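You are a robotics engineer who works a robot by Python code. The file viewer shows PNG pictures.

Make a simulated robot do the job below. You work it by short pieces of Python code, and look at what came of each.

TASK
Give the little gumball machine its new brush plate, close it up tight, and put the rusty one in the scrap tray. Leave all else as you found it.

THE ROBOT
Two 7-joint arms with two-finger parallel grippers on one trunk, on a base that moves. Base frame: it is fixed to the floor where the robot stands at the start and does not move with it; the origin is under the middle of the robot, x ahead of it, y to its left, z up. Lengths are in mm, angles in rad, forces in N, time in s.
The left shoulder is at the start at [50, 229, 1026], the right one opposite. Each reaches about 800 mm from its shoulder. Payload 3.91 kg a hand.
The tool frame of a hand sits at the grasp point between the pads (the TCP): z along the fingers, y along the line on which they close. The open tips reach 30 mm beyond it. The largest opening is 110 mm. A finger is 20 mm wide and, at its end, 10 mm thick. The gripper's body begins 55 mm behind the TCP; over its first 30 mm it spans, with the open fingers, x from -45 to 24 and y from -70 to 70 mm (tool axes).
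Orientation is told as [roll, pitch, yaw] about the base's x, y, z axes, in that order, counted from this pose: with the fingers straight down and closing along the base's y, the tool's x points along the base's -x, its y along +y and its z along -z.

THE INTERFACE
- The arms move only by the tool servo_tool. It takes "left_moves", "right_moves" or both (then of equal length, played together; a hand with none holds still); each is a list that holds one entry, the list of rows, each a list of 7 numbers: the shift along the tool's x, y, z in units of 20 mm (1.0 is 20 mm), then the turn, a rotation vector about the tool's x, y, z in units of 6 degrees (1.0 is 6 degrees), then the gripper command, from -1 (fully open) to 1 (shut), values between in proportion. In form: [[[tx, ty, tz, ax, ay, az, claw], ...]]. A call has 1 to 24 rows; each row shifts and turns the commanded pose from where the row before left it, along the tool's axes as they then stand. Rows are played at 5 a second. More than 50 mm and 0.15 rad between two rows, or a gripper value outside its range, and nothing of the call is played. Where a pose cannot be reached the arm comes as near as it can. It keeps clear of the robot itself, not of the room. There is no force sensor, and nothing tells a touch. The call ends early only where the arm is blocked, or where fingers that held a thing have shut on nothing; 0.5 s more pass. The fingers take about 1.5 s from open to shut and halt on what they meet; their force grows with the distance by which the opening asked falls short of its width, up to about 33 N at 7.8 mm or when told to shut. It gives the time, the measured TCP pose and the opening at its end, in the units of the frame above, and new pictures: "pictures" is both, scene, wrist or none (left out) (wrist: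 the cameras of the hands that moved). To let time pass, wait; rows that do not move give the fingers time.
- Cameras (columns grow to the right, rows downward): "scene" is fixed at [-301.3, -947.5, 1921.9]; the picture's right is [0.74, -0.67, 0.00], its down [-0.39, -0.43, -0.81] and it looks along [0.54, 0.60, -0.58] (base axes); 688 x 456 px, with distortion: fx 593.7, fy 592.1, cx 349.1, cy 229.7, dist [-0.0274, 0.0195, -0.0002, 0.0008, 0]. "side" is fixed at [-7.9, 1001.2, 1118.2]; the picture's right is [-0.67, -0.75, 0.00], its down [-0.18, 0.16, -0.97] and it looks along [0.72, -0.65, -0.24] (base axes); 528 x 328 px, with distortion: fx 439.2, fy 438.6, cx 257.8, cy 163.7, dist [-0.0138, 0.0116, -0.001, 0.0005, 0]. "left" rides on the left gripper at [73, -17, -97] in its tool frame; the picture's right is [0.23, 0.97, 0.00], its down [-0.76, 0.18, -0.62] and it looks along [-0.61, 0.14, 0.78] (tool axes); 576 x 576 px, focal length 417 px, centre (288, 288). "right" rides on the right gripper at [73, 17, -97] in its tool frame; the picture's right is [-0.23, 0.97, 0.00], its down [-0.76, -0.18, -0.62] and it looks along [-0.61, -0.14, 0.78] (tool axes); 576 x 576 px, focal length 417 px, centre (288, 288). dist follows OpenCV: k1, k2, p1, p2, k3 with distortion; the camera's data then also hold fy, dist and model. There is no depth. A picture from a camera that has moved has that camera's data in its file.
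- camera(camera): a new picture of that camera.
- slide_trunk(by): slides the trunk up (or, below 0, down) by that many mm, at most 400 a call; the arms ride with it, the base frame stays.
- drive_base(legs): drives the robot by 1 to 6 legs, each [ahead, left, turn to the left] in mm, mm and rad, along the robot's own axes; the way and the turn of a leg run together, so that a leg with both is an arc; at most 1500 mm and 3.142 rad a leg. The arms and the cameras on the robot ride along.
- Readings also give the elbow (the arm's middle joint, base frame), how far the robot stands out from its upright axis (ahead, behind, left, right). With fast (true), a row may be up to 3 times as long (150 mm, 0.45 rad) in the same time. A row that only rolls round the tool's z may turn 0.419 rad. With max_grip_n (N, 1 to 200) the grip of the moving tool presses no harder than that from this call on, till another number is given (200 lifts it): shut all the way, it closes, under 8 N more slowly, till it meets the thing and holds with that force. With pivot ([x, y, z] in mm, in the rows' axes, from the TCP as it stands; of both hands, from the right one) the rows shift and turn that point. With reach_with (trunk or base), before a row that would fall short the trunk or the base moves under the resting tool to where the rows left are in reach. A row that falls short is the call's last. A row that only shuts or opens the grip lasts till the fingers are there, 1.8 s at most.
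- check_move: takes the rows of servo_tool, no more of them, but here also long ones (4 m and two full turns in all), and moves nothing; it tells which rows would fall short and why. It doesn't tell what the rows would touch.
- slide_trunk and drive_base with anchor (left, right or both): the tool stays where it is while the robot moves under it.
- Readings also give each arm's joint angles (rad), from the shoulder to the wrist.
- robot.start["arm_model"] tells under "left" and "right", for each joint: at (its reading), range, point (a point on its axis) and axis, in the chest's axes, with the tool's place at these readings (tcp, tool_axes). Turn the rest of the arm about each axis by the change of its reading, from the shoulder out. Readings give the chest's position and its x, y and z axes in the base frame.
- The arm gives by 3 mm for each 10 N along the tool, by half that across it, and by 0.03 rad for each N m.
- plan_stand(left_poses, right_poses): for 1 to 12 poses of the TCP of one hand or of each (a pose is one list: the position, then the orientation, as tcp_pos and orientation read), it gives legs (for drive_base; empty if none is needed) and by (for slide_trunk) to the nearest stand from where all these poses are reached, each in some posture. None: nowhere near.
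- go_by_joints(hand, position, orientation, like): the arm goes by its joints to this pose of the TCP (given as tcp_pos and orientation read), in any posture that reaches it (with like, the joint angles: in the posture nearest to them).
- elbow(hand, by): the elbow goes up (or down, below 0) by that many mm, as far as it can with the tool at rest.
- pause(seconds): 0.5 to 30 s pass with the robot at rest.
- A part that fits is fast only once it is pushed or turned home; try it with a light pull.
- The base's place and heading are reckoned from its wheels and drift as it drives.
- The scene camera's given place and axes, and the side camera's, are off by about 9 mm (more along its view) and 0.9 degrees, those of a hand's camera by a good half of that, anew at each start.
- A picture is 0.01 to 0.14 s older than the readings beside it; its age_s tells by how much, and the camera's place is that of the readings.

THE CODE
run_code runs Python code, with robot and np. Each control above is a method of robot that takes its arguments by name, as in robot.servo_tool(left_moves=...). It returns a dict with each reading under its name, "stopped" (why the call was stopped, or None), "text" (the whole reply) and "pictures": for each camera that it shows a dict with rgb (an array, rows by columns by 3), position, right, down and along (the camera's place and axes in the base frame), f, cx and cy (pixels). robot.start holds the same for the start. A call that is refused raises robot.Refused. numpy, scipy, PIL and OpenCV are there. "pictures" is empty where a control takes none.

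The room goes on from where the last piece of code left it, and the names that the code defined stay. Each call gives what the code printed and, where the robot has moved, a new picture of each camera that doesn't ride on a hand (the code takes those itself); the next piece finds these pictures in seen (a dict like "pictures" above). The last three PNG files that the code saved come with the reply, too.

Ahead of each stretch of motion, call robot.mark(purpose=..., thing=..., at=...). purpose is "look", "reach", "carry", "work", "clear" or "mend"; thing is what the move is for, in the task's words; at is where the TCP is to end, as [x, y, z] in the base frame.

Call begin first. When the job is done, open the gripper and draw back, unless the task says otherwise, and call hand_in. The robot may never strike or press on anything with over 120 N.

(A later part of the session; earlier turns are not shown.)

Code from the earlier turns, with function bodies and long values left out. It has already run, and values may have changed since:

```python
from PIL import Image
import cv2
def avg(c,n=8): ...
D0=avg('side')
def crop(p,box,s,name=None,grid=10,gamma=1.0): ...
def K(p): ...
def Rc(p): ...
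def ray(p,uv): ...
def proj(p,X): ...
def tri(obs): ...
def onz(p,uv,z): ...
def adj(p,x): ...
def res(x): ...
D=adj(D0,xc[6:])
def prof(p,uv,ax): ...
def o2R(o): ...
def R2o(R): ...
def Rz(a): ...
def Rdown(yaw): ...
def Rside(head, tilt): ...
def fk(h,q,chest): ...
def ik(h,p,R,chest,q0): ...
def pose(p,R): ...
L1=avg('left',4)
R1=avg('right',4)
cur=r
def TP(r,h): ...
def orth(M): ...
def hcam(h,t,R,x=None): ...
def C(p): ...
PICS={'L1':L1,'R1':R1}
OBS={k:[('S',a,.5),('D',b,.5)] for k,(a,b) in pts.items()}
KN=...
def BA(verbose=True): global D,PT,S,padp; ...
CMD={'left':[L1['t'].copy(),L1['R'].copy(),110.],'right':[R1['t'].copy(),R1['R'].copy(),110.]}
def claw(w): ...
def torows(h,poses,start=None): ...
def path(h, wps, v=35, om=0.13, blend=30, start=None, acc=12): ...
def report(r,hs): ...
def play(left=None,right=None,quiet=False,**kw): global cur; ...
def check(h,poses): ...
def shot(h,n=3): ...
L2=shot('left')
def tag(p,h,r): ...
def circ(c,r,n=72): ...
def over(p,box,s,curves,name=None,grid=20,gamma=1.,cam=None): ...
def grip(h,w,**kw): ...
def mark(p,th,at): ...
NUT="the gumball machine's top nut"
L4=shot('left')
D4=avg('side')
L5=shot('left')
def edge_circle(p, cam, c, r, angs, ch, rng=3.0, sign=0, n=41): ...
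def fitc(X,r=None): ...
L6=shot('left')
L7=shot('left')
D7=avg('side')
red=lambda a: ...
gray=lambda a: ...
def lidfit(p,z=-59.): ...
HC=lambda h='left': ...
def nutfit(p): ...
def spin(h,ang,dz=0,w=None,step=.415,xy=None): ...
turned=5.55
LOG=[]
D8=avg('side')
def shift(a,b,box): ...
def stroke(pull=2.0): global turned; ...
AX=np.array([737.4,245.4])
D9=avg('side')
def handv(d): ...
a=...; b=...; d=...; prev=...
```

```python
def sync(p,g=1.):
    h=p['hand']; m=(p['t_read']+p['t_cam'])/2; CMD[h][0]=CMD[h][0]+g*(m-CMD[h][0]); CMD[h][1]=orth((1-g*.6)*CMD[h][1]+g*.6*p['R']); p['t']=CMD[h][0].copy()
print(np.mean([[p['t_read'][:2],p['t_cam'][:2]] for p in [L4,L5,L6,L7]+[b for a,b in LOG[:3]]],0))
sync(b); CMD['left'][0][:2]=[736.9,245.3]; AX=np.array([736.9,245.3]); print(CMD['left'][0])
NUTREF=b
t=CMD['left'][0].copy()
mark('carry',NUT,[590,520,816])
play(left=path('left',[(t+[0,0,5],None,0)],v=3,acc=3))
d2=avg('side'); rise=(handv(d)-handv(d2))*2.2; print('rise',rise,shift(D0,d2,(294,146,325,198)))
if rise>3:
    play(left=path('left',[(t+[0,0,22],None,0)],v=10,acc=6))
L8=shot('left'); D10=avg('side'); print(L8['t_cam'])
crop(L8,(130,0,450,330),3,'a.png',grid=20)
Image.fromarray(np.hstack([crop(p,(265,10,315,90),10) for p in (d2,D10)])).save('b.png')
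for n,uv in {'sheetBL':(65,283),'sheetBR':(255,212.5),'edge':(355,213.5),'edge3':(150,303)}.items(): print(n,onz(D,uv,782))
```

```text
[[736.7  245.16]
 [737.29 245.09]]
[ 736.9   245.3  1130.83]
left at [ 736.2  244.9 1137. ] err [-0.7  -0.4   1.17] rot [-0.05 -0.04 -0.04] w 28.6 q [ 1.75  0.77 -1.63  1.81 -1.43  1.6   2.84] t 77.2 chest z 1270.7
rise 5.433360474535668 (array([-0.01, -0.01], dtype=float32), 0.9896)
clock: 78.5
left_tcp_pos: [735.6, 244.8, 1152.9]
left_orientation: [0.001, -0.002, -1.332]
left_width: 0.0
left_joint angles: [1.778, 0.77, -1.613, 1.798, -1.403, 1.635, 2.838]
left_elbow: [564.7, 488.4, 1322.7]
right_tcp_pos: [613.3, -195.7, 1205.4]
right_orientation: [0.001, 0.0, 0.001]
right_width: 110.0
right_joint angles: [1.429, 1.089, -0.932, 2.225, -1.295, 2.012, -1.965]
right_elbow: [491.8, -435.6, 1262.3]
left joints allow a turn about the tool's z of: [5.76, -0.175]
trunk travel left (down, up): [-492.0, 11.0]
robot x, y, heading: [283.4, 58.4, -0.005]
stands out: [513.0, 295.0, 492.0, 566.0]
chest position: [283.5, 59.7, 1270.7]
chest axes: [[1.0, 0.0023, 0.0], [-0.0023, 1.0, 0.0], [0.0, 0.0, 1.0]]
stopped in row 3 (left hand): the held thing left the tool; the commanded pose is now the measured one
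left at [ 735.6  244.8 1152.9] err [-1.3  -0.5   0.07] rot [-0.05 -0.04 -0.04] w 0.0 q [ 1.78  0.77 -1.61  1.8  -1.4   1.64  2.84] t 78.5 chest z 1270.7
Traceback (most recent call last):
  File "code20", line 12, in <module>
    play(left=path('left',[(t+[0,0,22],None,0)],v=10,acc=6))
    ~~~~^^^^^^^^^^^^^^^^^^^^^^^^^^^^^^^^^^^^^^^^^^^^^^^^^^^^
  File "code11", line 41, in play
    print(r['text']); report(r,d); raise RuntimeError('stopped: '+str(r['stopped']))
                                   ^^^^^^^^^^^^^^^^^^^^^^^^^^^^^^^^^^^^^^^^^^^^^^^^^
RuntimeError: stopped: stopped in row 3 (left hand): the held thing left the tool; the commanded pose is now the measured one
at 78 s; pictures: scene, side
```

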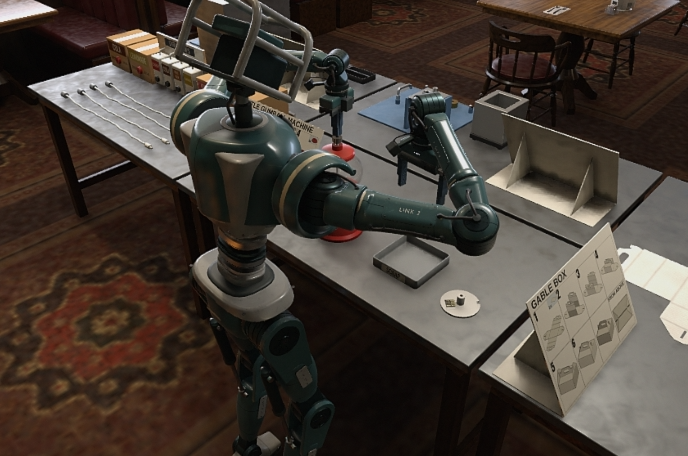

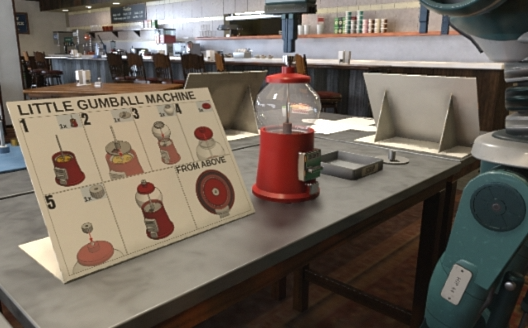

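```python
L8=shot('left'); D10=avg('side'); S10=avg('scene'); print(L8['t_cam'])
print('machine shift px',shift(D0,D10,(248,140,275,205)),shift(D0,D10,(294,146,325,198)))
crop(L8,(130,0,450,330),3,'a.png',grid=20)
Image.fromarray(np.hstack([crop(p,(270,25,308,90),10) for p in (D4,d,d2,D10)])).save('b.png')
Image.fromarray(np.vstack([np.hstack([crop(x[k],(238,150,342,300),1.9,grid=0,gamma=.7) for x in LOG]) for k in (0,1)])).save('c.png')
```

```text
[ 736.85  245.62 1154.44]
machine shift px (array([ 0.01, -0.01], dtype=float32), 0.9995) (array([-0.01, -0.01], dtype=float32), 0.9896)
at 78 s; pictures: a.png, b.png, c.png
```

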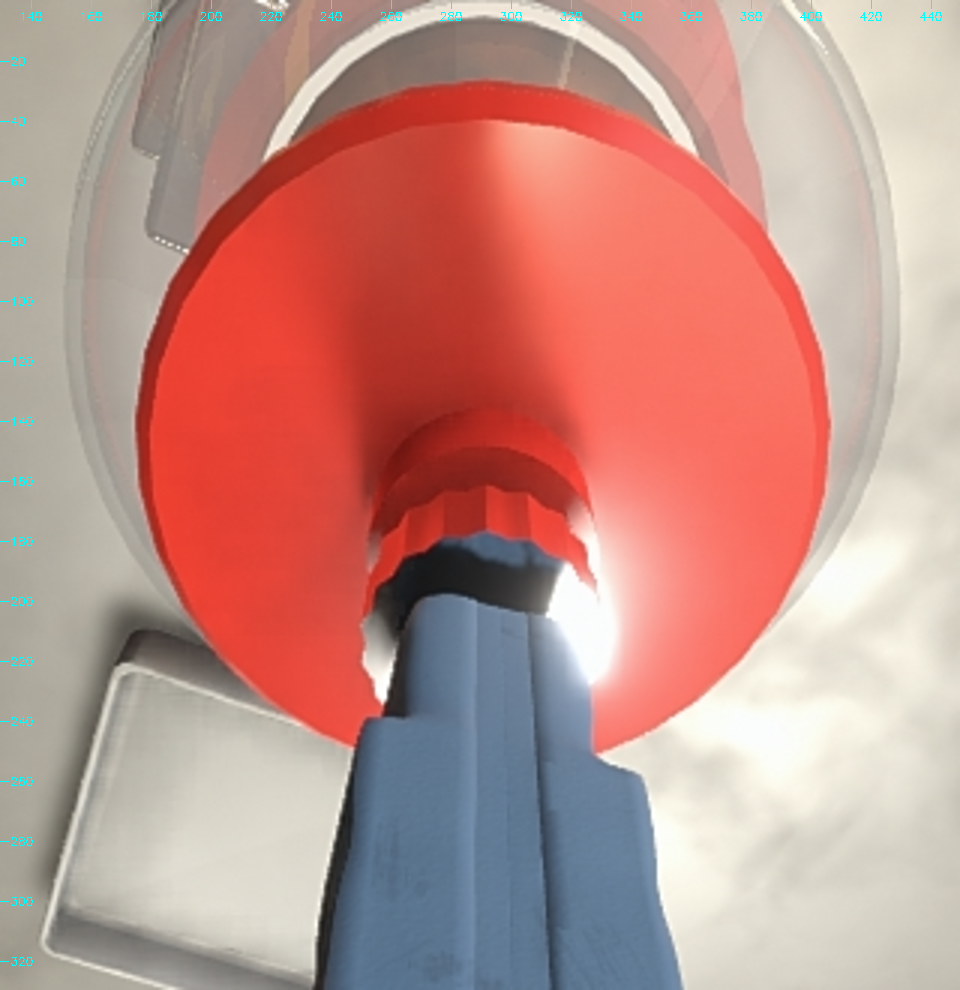

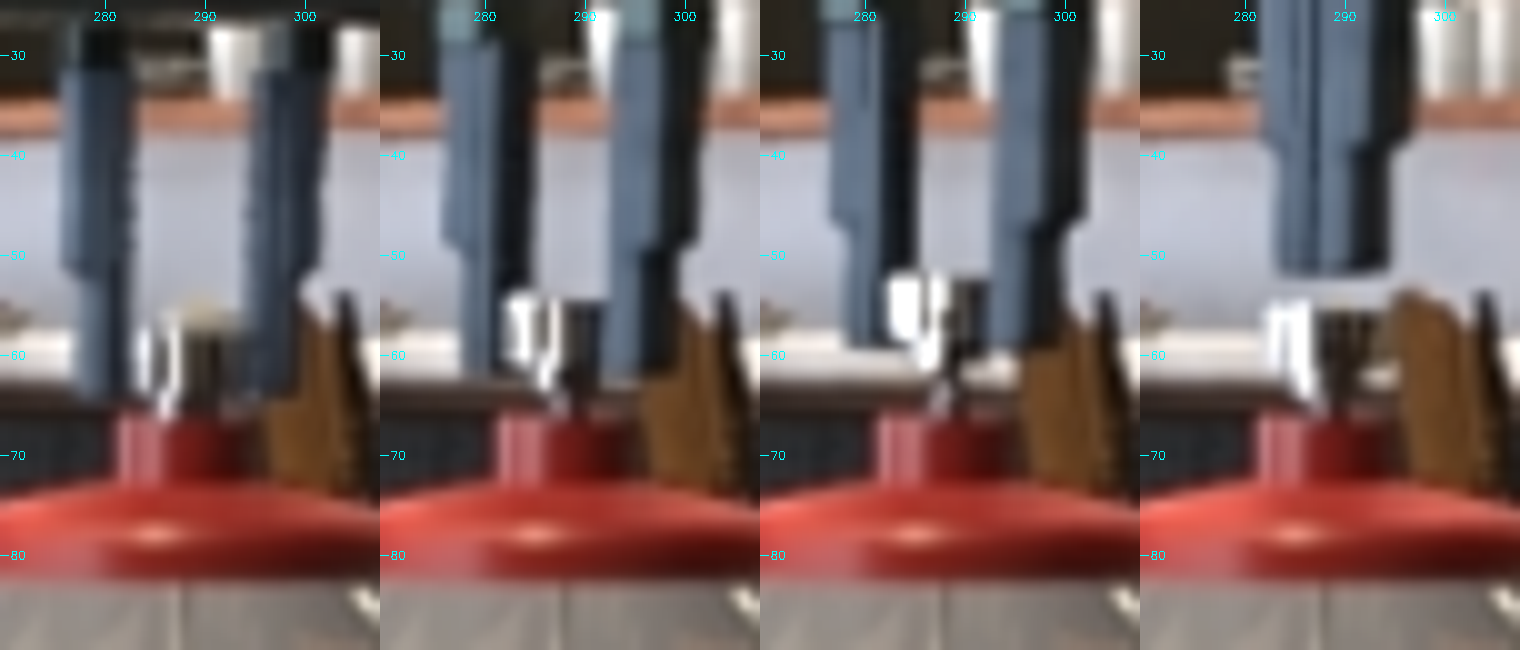

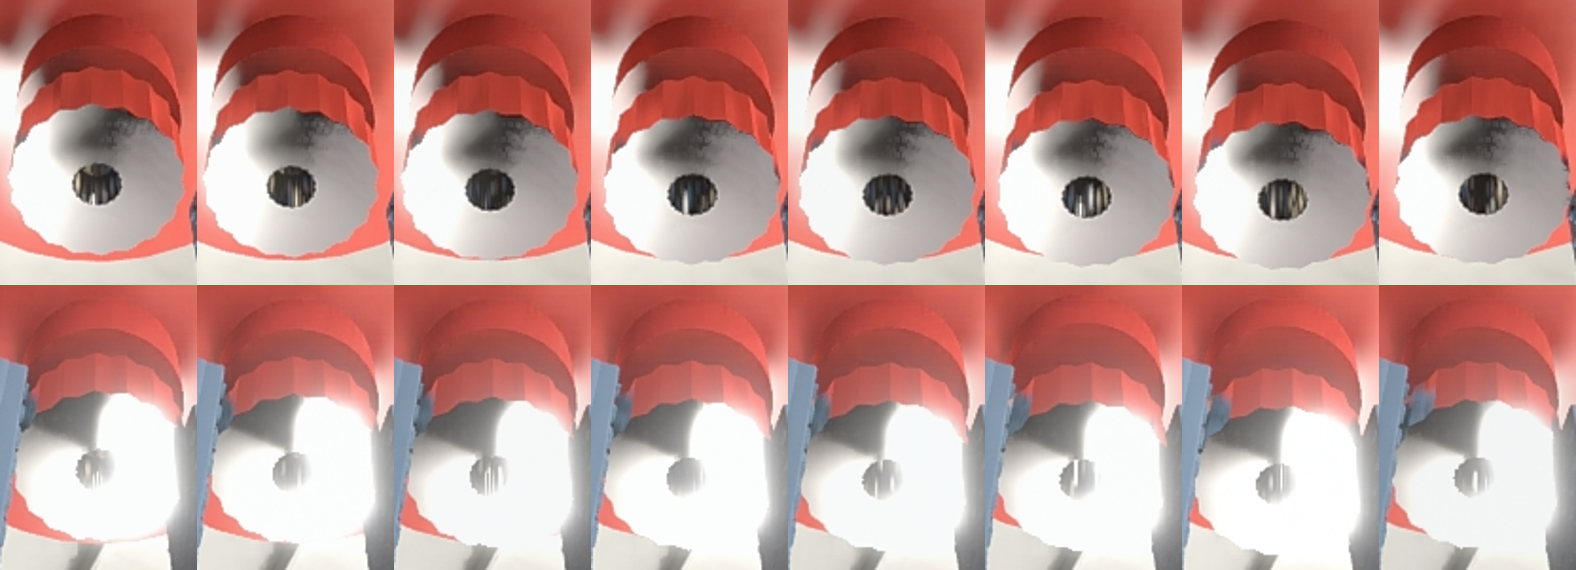

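```python
sync(L8); CMD['left'][0][:2]=[736.6,245.3]
t,R,_=CMD['left']
mark('mend',NUT,[*AX,1127.5])
p=spin('left',-5.55,1127.5-t[2],w=42,xy=AX)
play(left=[(t,R,42)]+p); a=shot('left'); da=avg('side'); print(lidfit(a),a['t_cam'])
sync(a,.5)
t,R,_=CMD['left']
p=[(t,R,0)]+[(t+[0,0,z],Rz(an)@R,0) for an,z in [(.2,.2),(.55,.6),(.9,1.2),(1.25,2),(1.6,3),(1.95,4.5),(2.3,6.5),(2.65,8.5),(3.0,10.5),(3.2,12)]]
play(left=p); b=shot('left'); db=avg('side'); print(b['t_cam'])
Image.fromarray(np.hstack([crop(p,(220,110,360,310),5,grid=10,gamma=.7) for p in (a,b)])).save('a.png')
Image.fromarray(np.hstack([crop(p,(270,25,308,90),12) for p in (d2,da,db)])).save('b.png')
```

```text
left at [ 737.1  245.3 1127.6] err [0.2 0.  0.1] rot [-0.14  0.19 -0.33] w 42.2 q [ 1.61  0.77 -1.48  1.81 -1.51  1.68 -2.71] t 82.7 chest z 1270.3
[-0.24  0.27 16.    0.05] [ 736.46  246.35 1126.64]
Traceback (most recent call last):
  File "code22", line 10, in <module>
    play(left=p); b=shot('left'); db=avg('side'); print(b['t_cam'])
    ~~~~^^^^^^^^
  File "code11", line 38, in play
    r=robot.servo_tool(**{h+'_moves':[torows(h,d[h][i:i+24])] for h in d},**kw); cur=r
Refused: row 8 steps farther than a row can; nothing moved
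at 83 s; pictures: scene, side
```

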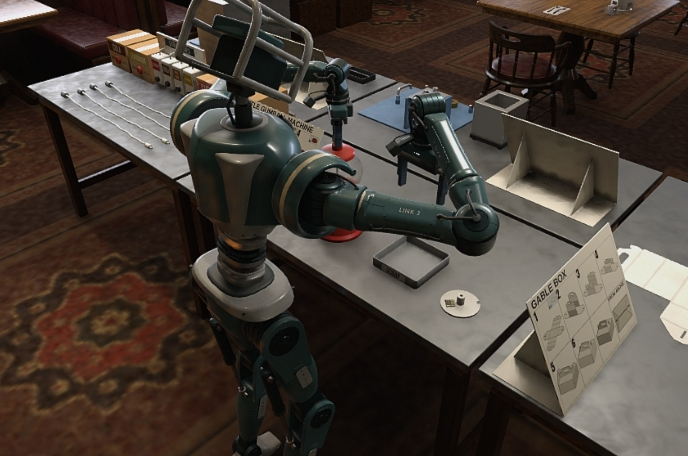

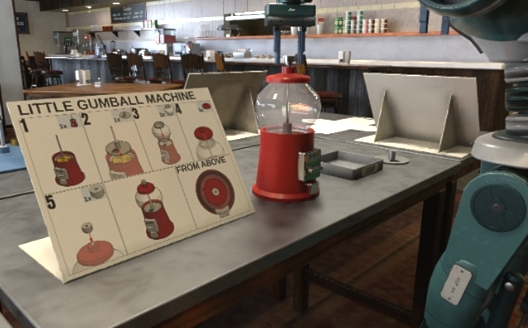

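```python
t,R,_=CMD['left']
p=[(t,R,0)]+[(t+[0,0,z],Rz(an)@R,0) for an,z in [(.2,.2),(.55,.6),(.9,1.4),(1.25,2.6),(1.6,4.2),(1.95,6),(2.3,7.8),(2.65,9.6),(3.0,11.4),(3.2,12.5)]]
play(left=p); b=shot('left'); db=avg('side'); print(b['t_cam'])
Image.fromarray(np.hstack([crop(p,(220,110,360,310),5,grid=10,gamma=.7) for p in (a,b)])).save('a.png')
Image.fromarray(np.hstack([crop(p,(270,25,308,90),12) for p in (d2,da,db)])).save('b.png')
```

```text
left at [ 737.1  245.2 1137.6] err [ 0.26 -0.36 -2.21] rot [-0.07  0.12  0.11] w 28.6 q [ 1.67  0.77 -1.52  1.8  -1.47  1.67  0.5 ] t 85.8 chest z 1270.7
[ 737.33  245.81 1138.93]
at 86 s; pictures: scene, side, a.png, b.png
```

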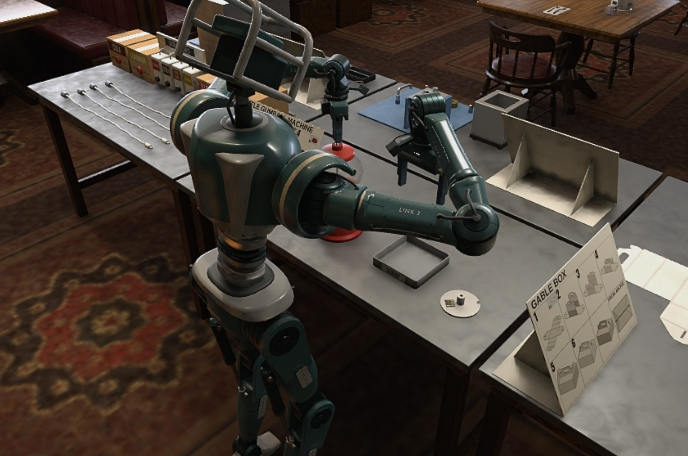

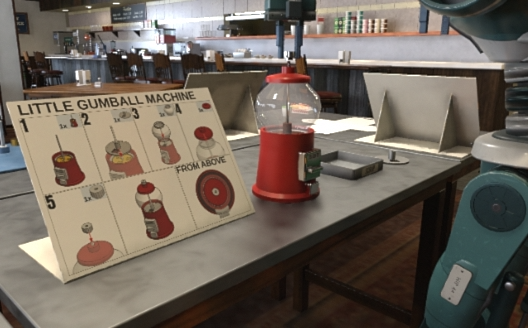

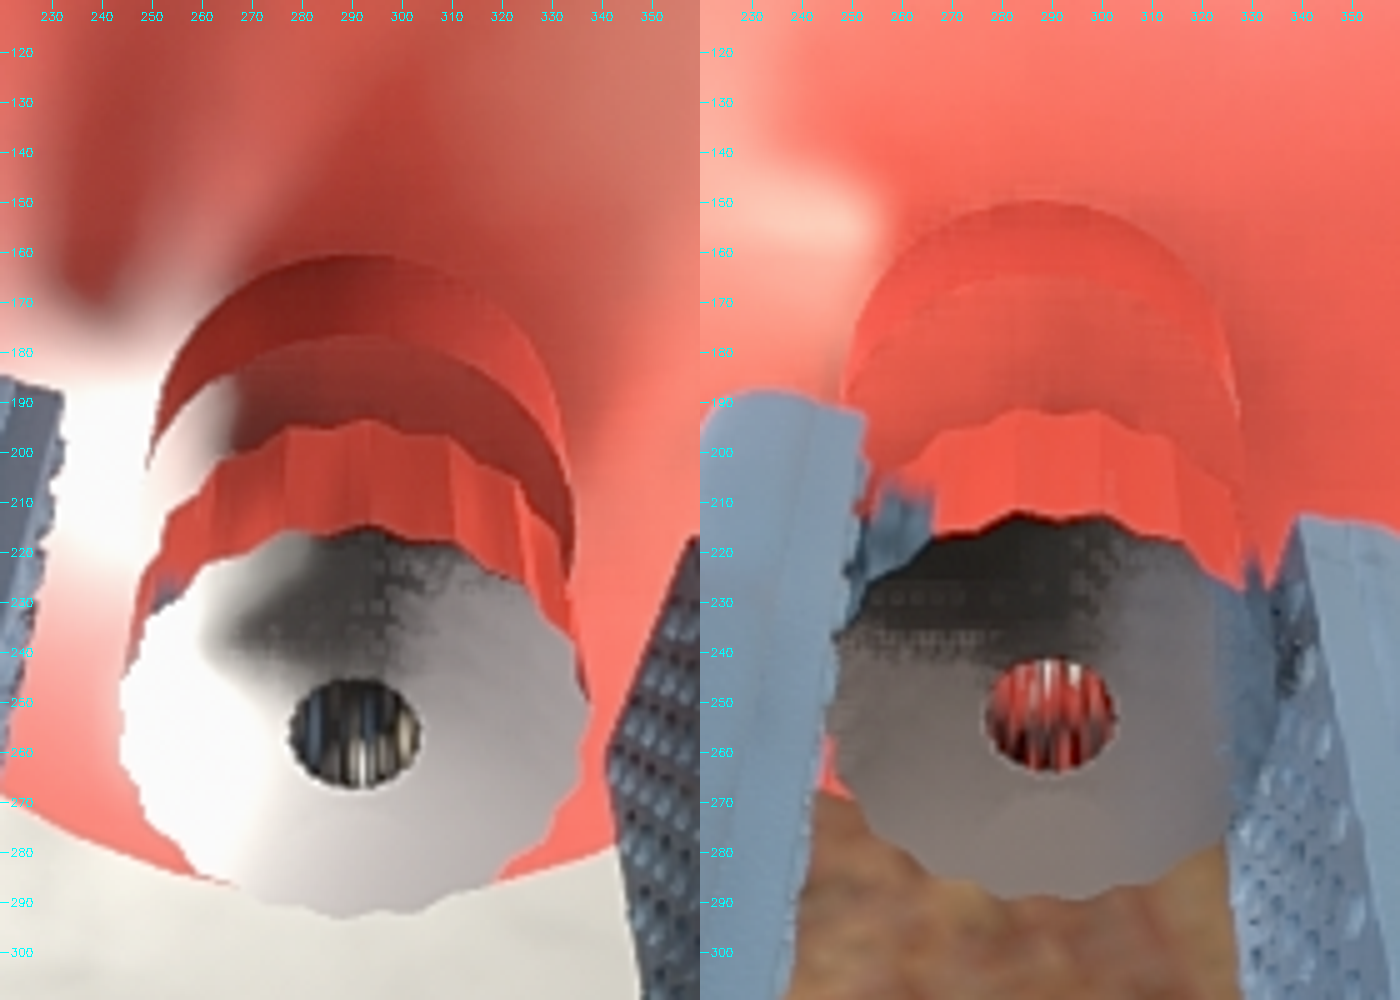

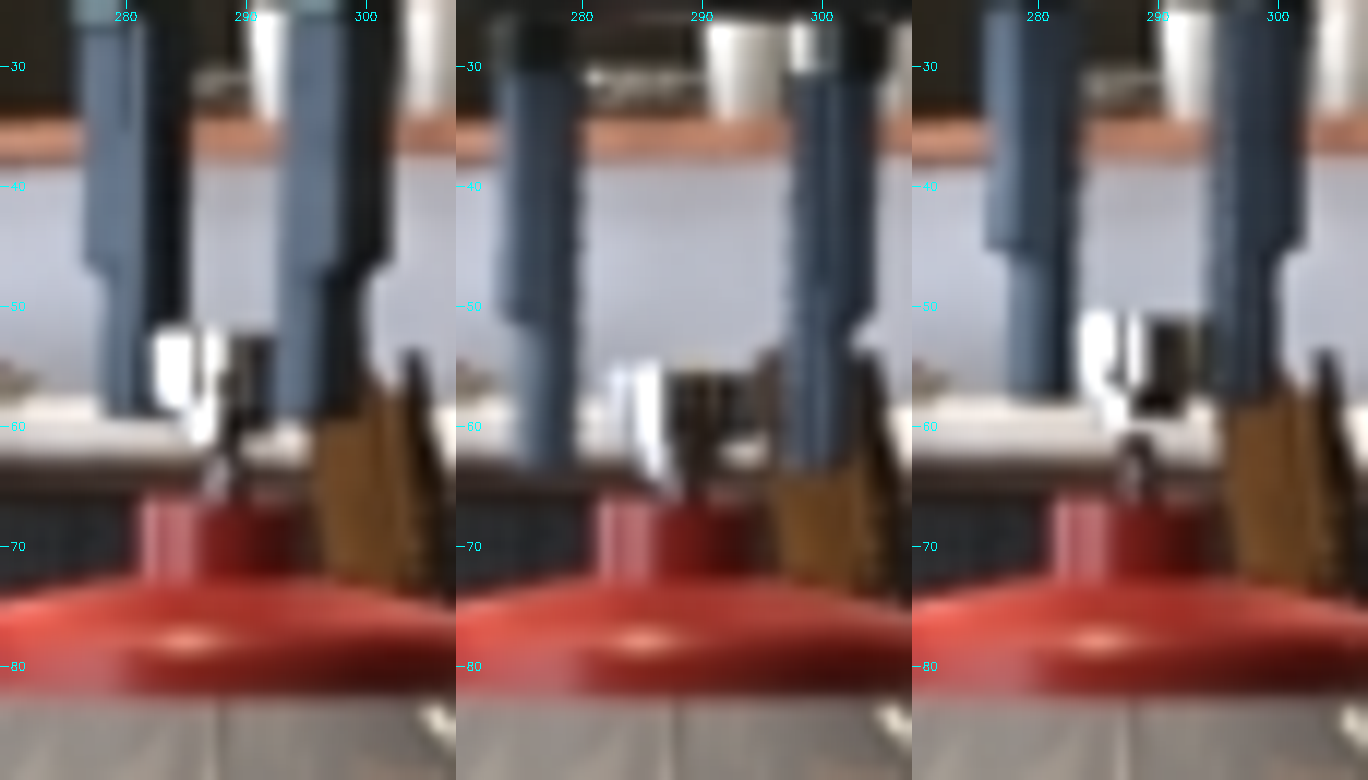

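```python
NUTREF=b; NUTREFD=db
for n,uv in {'sheetBL':(65,283),'sheetBR':(255,212.5),'edge':(355,213.5),'edge3':(150,303)}.items(): print(n,onz(D,uv,782))
sync(b,.5)
YN=2.6
p=path('left',[(CMD['left'][0]+[0,0,18],None,0),([640,440,1140],None,0),([592,515,960],Rdown(YN),0),([592,515,835],None,0)],blend=50,acc=8)
check('left',p); mark('carry',NUT,[592,515,815])
play(left=p); L9=shot('left'); D11=avg('side'); print(L9['t_cam'])
crop(L9,(0,0,576,400),2,'a.png',grid=20)
crop(D11,(220,150,320,260),10,'b.png')
```

```text
sheetBL [629.77 821.78 782.  ]
sheetBR [671.89 404.48 782.  ]
edge [525.72 242.68 782.  ]
edge3 [497.34 751.08 782.  ]
every row is in reach
left at [592.8 516.9 835.7] err [0.8 1.9 0.7] rot [-0.04  0.16  0.11] w 28.6 q [ 1.2   1.4  -2.01  1.74 -1.83  0.8  -0.08] t 90.2 chest z 1270.8
[594.49 516.02 835.16]
at 90 s; pictures: scene, side, a.png, b.png
```

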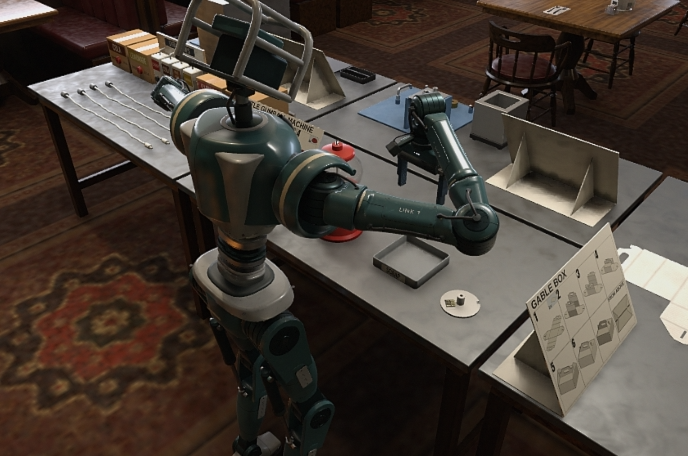

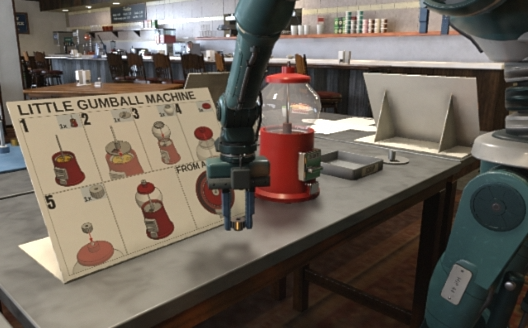

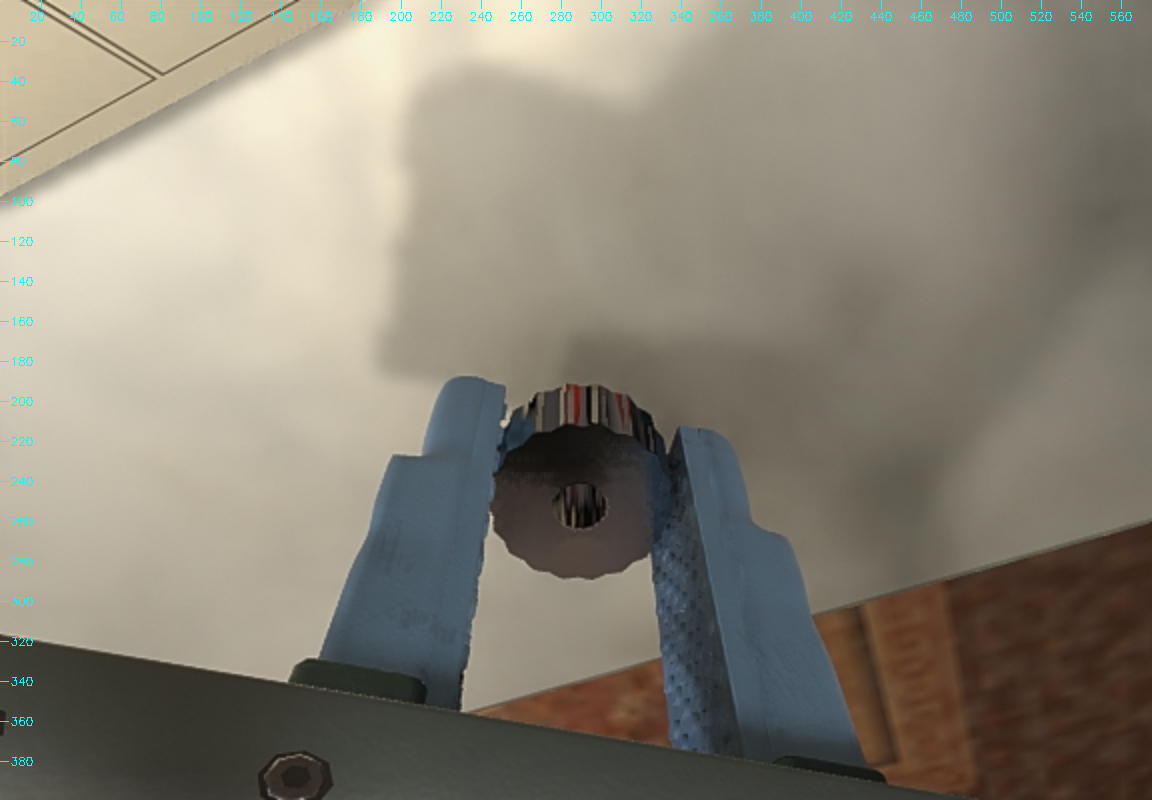

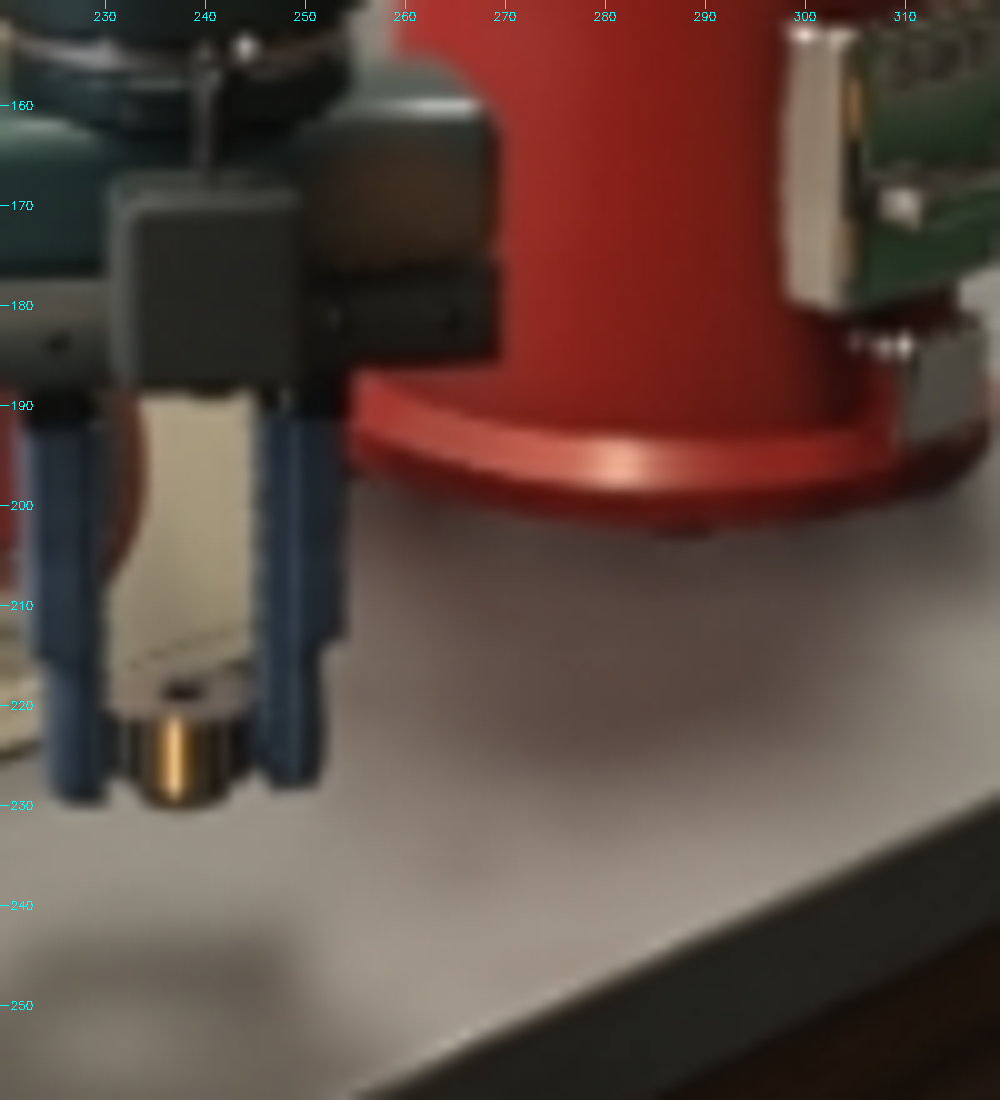

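```python
sync(L9,.7); PICS['L9']=L9
for p in (L1,R1,L2): p['t']=.5*p['t_read']+.5*p['t_cam']
OBS['nut in hand']=[('D',(237.8,218.7),.3),('L9',(289.7,252.7),.5)]
OBS['nut top']=[('S',(336.7,138),.5),('D',(288.2,57.3),.4),('L1',(520.1,143.3),1.2),('L2',(289.1,202.8),1.5)]
KN.append(('D',np.array([736.9,245.3,1109.6]),(288.2,57.3),.4))
s=BA()
c=C(L9)
for z in (776,780,784,788):
    o=[]
    for A,B in [([(0,97),(172,0)],[(65,283),(255,212.5)]),([(231,355.5),(575,260)],[(255,259.5),(319.5,229.5)])]:
        a0,a1=[onz(c,u,z) for u in A]; b0,b1=[onz(D,u,z) for u in B]; dd=(b1-b0)/np.linalg.norm(b1-b0)
        o.append([np.cross(dd,a0-b0)[2],np.cross(dd,a1-b0)[2]])
    print(z,np.ravel(o))
```

```text
rms 0.6021447655619273 max 1.947419153837018 8 pad [  9.47  29.83  22.95  24.91 -62.26]
left [-2.23 -0.44 -0.24] [ 0.37  0.47 -0.57]
right [-4.18 -2.63  2.6 ] [-0.59 -0.31 -0.04]
nut top [ 738.21  245.49 1109.76] [0.57 0.53 0.79]
old hub top [738.04 243.98 955.63] [1.59 1.56 1.28]
new hub top [ 750.46 -258.4   815.92] [1.69 1.14 2.15]
tray nearleft top [691.54  28.61 812.63] [1.21 0.94 1.44]
tray nearright top [ 704.38 -132.77  812.07] [1.57 1.15 1.92]
tray farright [ 866.01 -118.83  813.82] [1.64 1.02 1.87]
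plate centre [ 750.19 -259.    785.64] [2.17 1.76 2.29]
tray farleft [853.27  43.06 813.67] [1.99 1.28 2.87]
nut in hand [591.78 516.44 819.67] [1.2  0.56 1.78]
776 [-5.29 -4.99  1.23  0.05]
780 [ 1.85  2.14 10.53  9.38]
784 [ 8.98  9.27 19.83 18.71]
788 [16.12 16.4  29.13 28.04]
at 90 s; pictures: none, as the robot has not moved
```

```python
t,R,_=CMD['left']
play(left=[(np.array([t[0],t[1],z]),R,0) for z in (828,821,816.5,814,812.5)])
L10=shot('left'); D12=avg('side'); print(L10['t_cam'],shift(D11,D12,(215,195,255,245)))
print(fk('left',cur['left_joint angles'],np.array([284.8,60,1271.2]))[0])
Image.fromarray(np.hstack([crop(p,(215,160,265,250),10) for p in (D11,D12)])).save('b.png')
Image.fromarray(np.hstack([crop(p,(220,150,360,310),4,grid=10,gamma=.7) for p in (L9,L10)])).save('a.png')
```

```text
left at [592.5 515.6 812.1] err [-0.65 -0.42 -0.4 ] rot [-0.03  0.11  0.07] w 28.6 q [ 1.15  1.35 -2.02  1.68 -1.83  0.74 -0.07] t 91.7 chest z 1270.8
[593.66 513.73 812.92] (array([ 0.79, -0.02], dtype=float32), 0.4292)
[593.49 514.25 812.08]
at 92 s; pictures: scene, side, b.png, a.png
```

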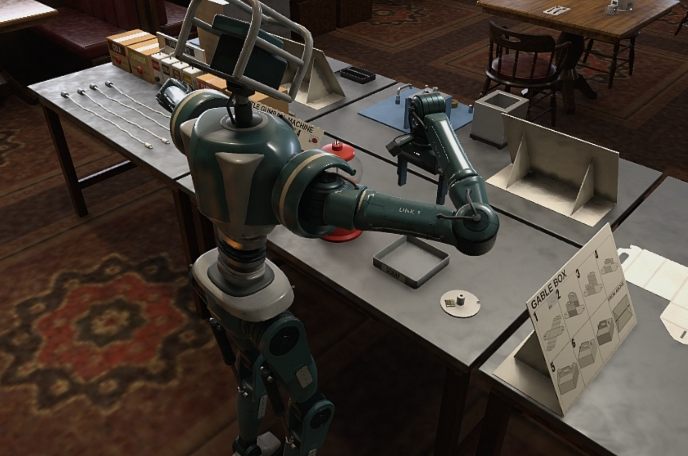

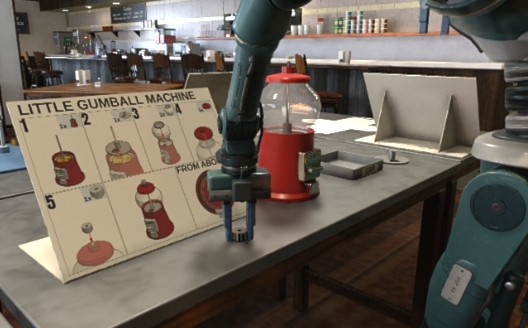

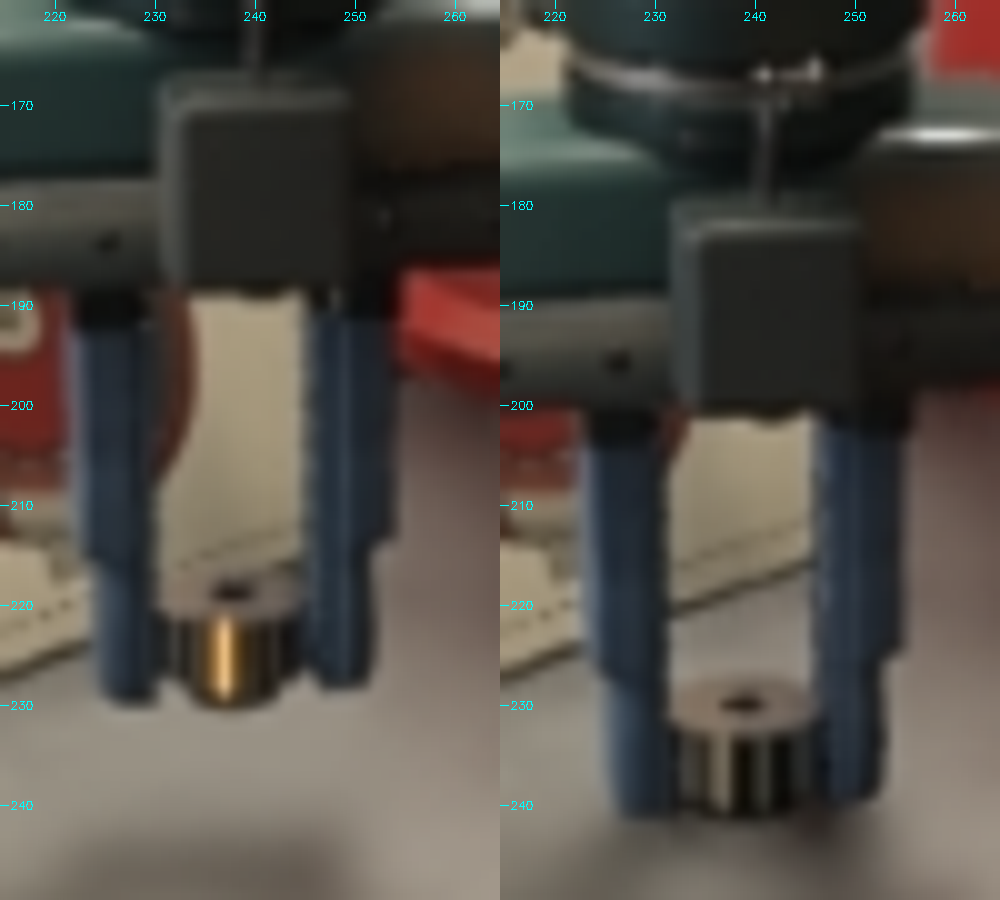

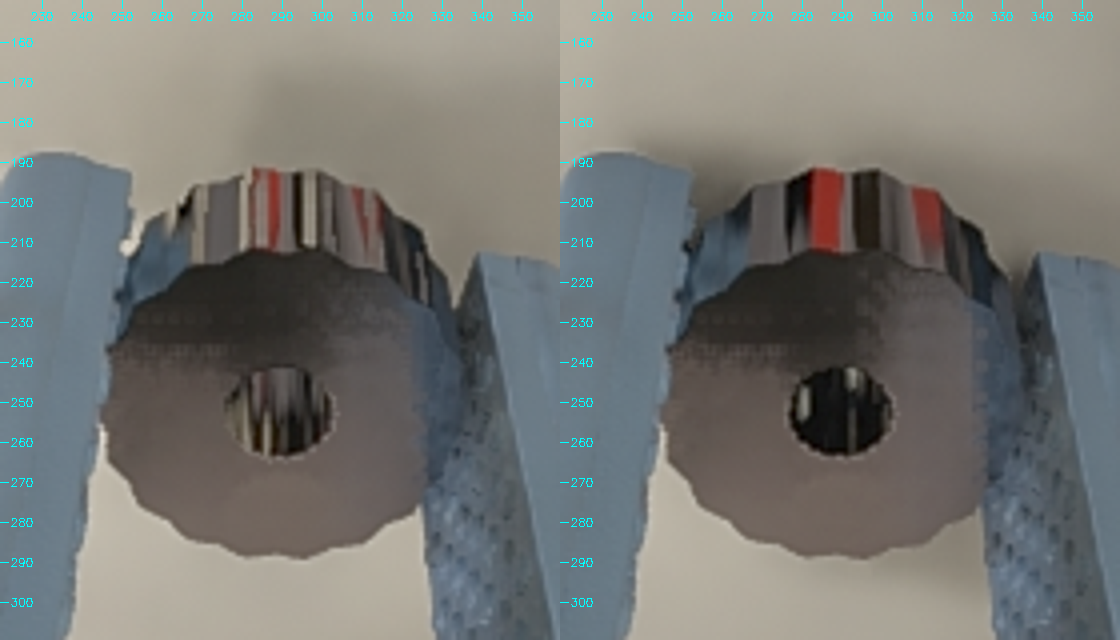

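```python
t,R,_=CMD['left']
play(left=[(np.array([t[0],t[1],z]),R,0) for z in (811,809.5)])
L11=shot('left'); D13=avg('side'); print(L11['t_cam'],shift(D12,D13,(232,227,246,240)),shift(D12,D13,(222,165,262,197)))
def FK(h): return fk(h,cur[h+'_joint angles'],np.array([284.8,60,1271.2]))[0]
print(FK('left'))
Image.fromarray(np.hstack([crop(p,(215,160,265,250),10) for p in (D12,D13)])).save('b.png')
```

```text
left at [592.9 515.6 812.1] err [-0.25 -0.42  2.6 ] rot [0.02 0.09 0.07] w 28.6 q [ 1.15  1.35 -2.02  1.68 -1.83  0.73 -0.07] t 92.3 chest z 1271.7
[594.05 513.77 812.86] (array([-0.04,  0.  ], dtype=float32), 0.9798) (array([-0.05,  0.01], dtype=float32), 0.9958)
[593.72 513.99 811.17]
at 92 s; pictures: scene, side, b.png
```

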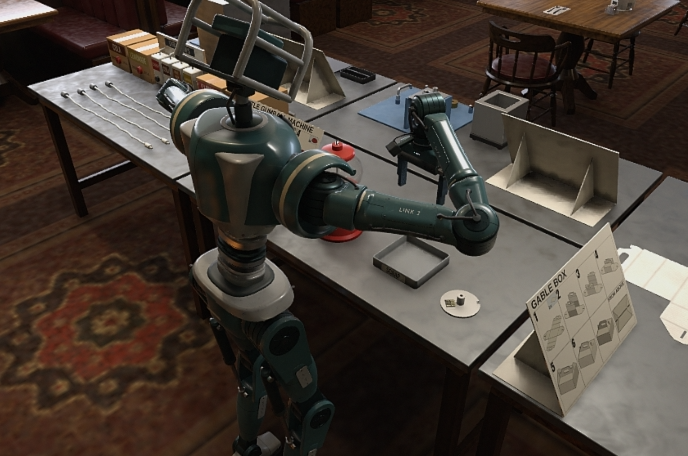

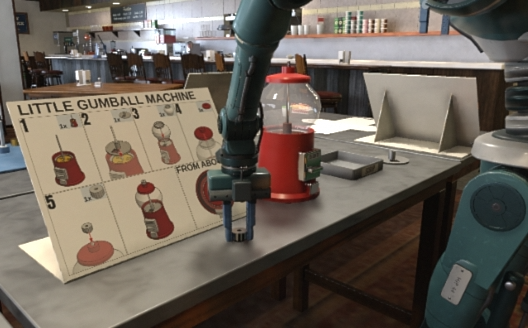

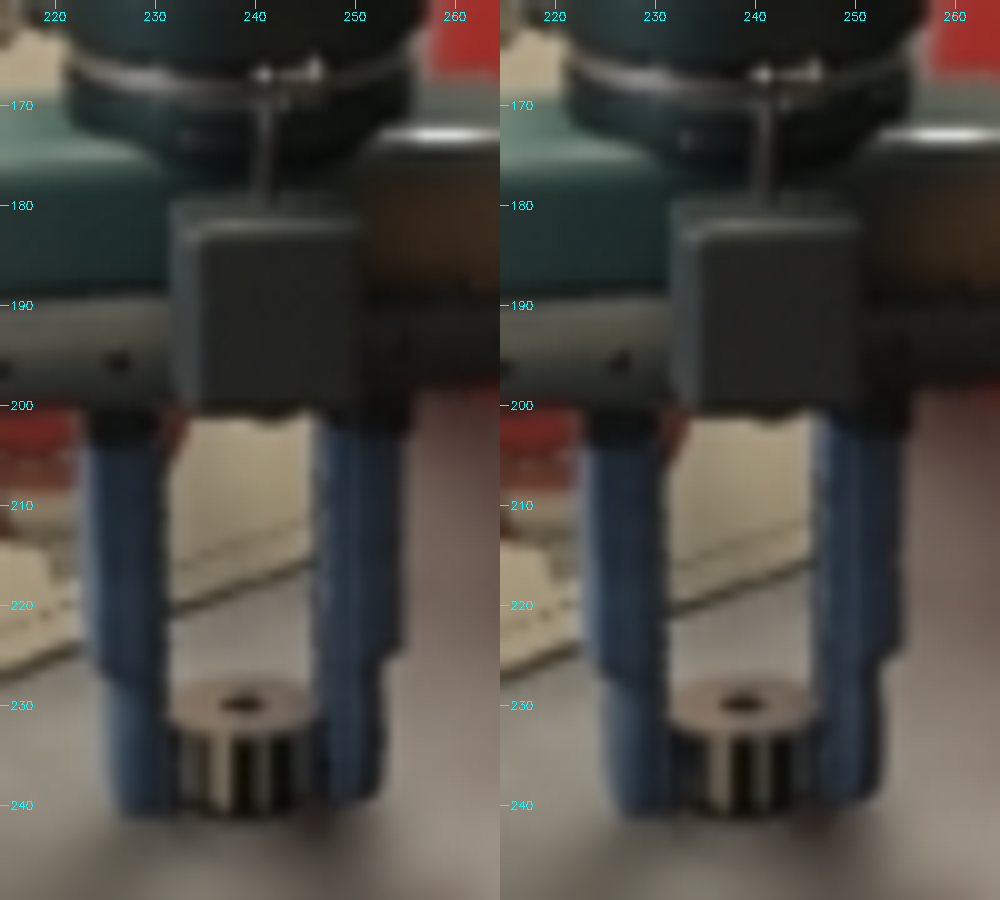

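```python
ZT=779.; NUTXY=np.array([593.3,514.6]); LID="the gumball machine's lid"
t,R,_=CMD['left']
mark('clear',NUT,[*NUTXY,850])
t=t+[0,0,1.5]
play(left=[(t,R,0),(t,R,46)]+path('left',[([t[0],t[1],850],None,48)],start=[t,R,46]))
L12=shot('left'); print(L12['t_cam'],FK('left')); sync(L12,.8)
mark('reach',LID,[*AX,1107.5])
p=path('left',[([592,515,960],None,None),([640,440,1165],None,None),([*AX,1165],Rdown(YN),50),([*AX,1135],None,50)],blend=50,v=42)
check('left',p); play(left=p)
L13=shot('left'); D14=avg('side'); print(L13['t_cam'],FK('left')); sync(L13,.7)
over(L13,(150,10,430,290),4,[circ([*AX,1102.5],3,12),circ([*AX,1091],16),circ([*AX,1076],16),circ([*AX,1056],52)],'a.png')
crop(L12,(200,120,380,300),4,'b.png')
```

```text
left at [592.7 513.3 850. ] err [-0.45 -2.72  0.  ] rot [-0.04 -0.01  0.07] w 48.6 q [ 1.2   1.44 -1.97  1.79 -1.84  0.84 -0.08] t 94.0 chest z 1271.4
[592.24 513.28 849.61] [593.78 512.43 848.69]
every row is in reach
left at [ 736.   245.6 1134.4] err [-0.9  0.3 -0.6] rot [0.01 0.13 0.11] w 48.6 q [ 1.66  0.78 -1.52  1.81 -1.48  1.67  0.5 ] t 97.8 chest z 1271.7
[ 736.27  245.66 1134.47] [ 737.33  244.08 1132.39]
at 98 s; pictures: scene, side, a.png, b.png
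```

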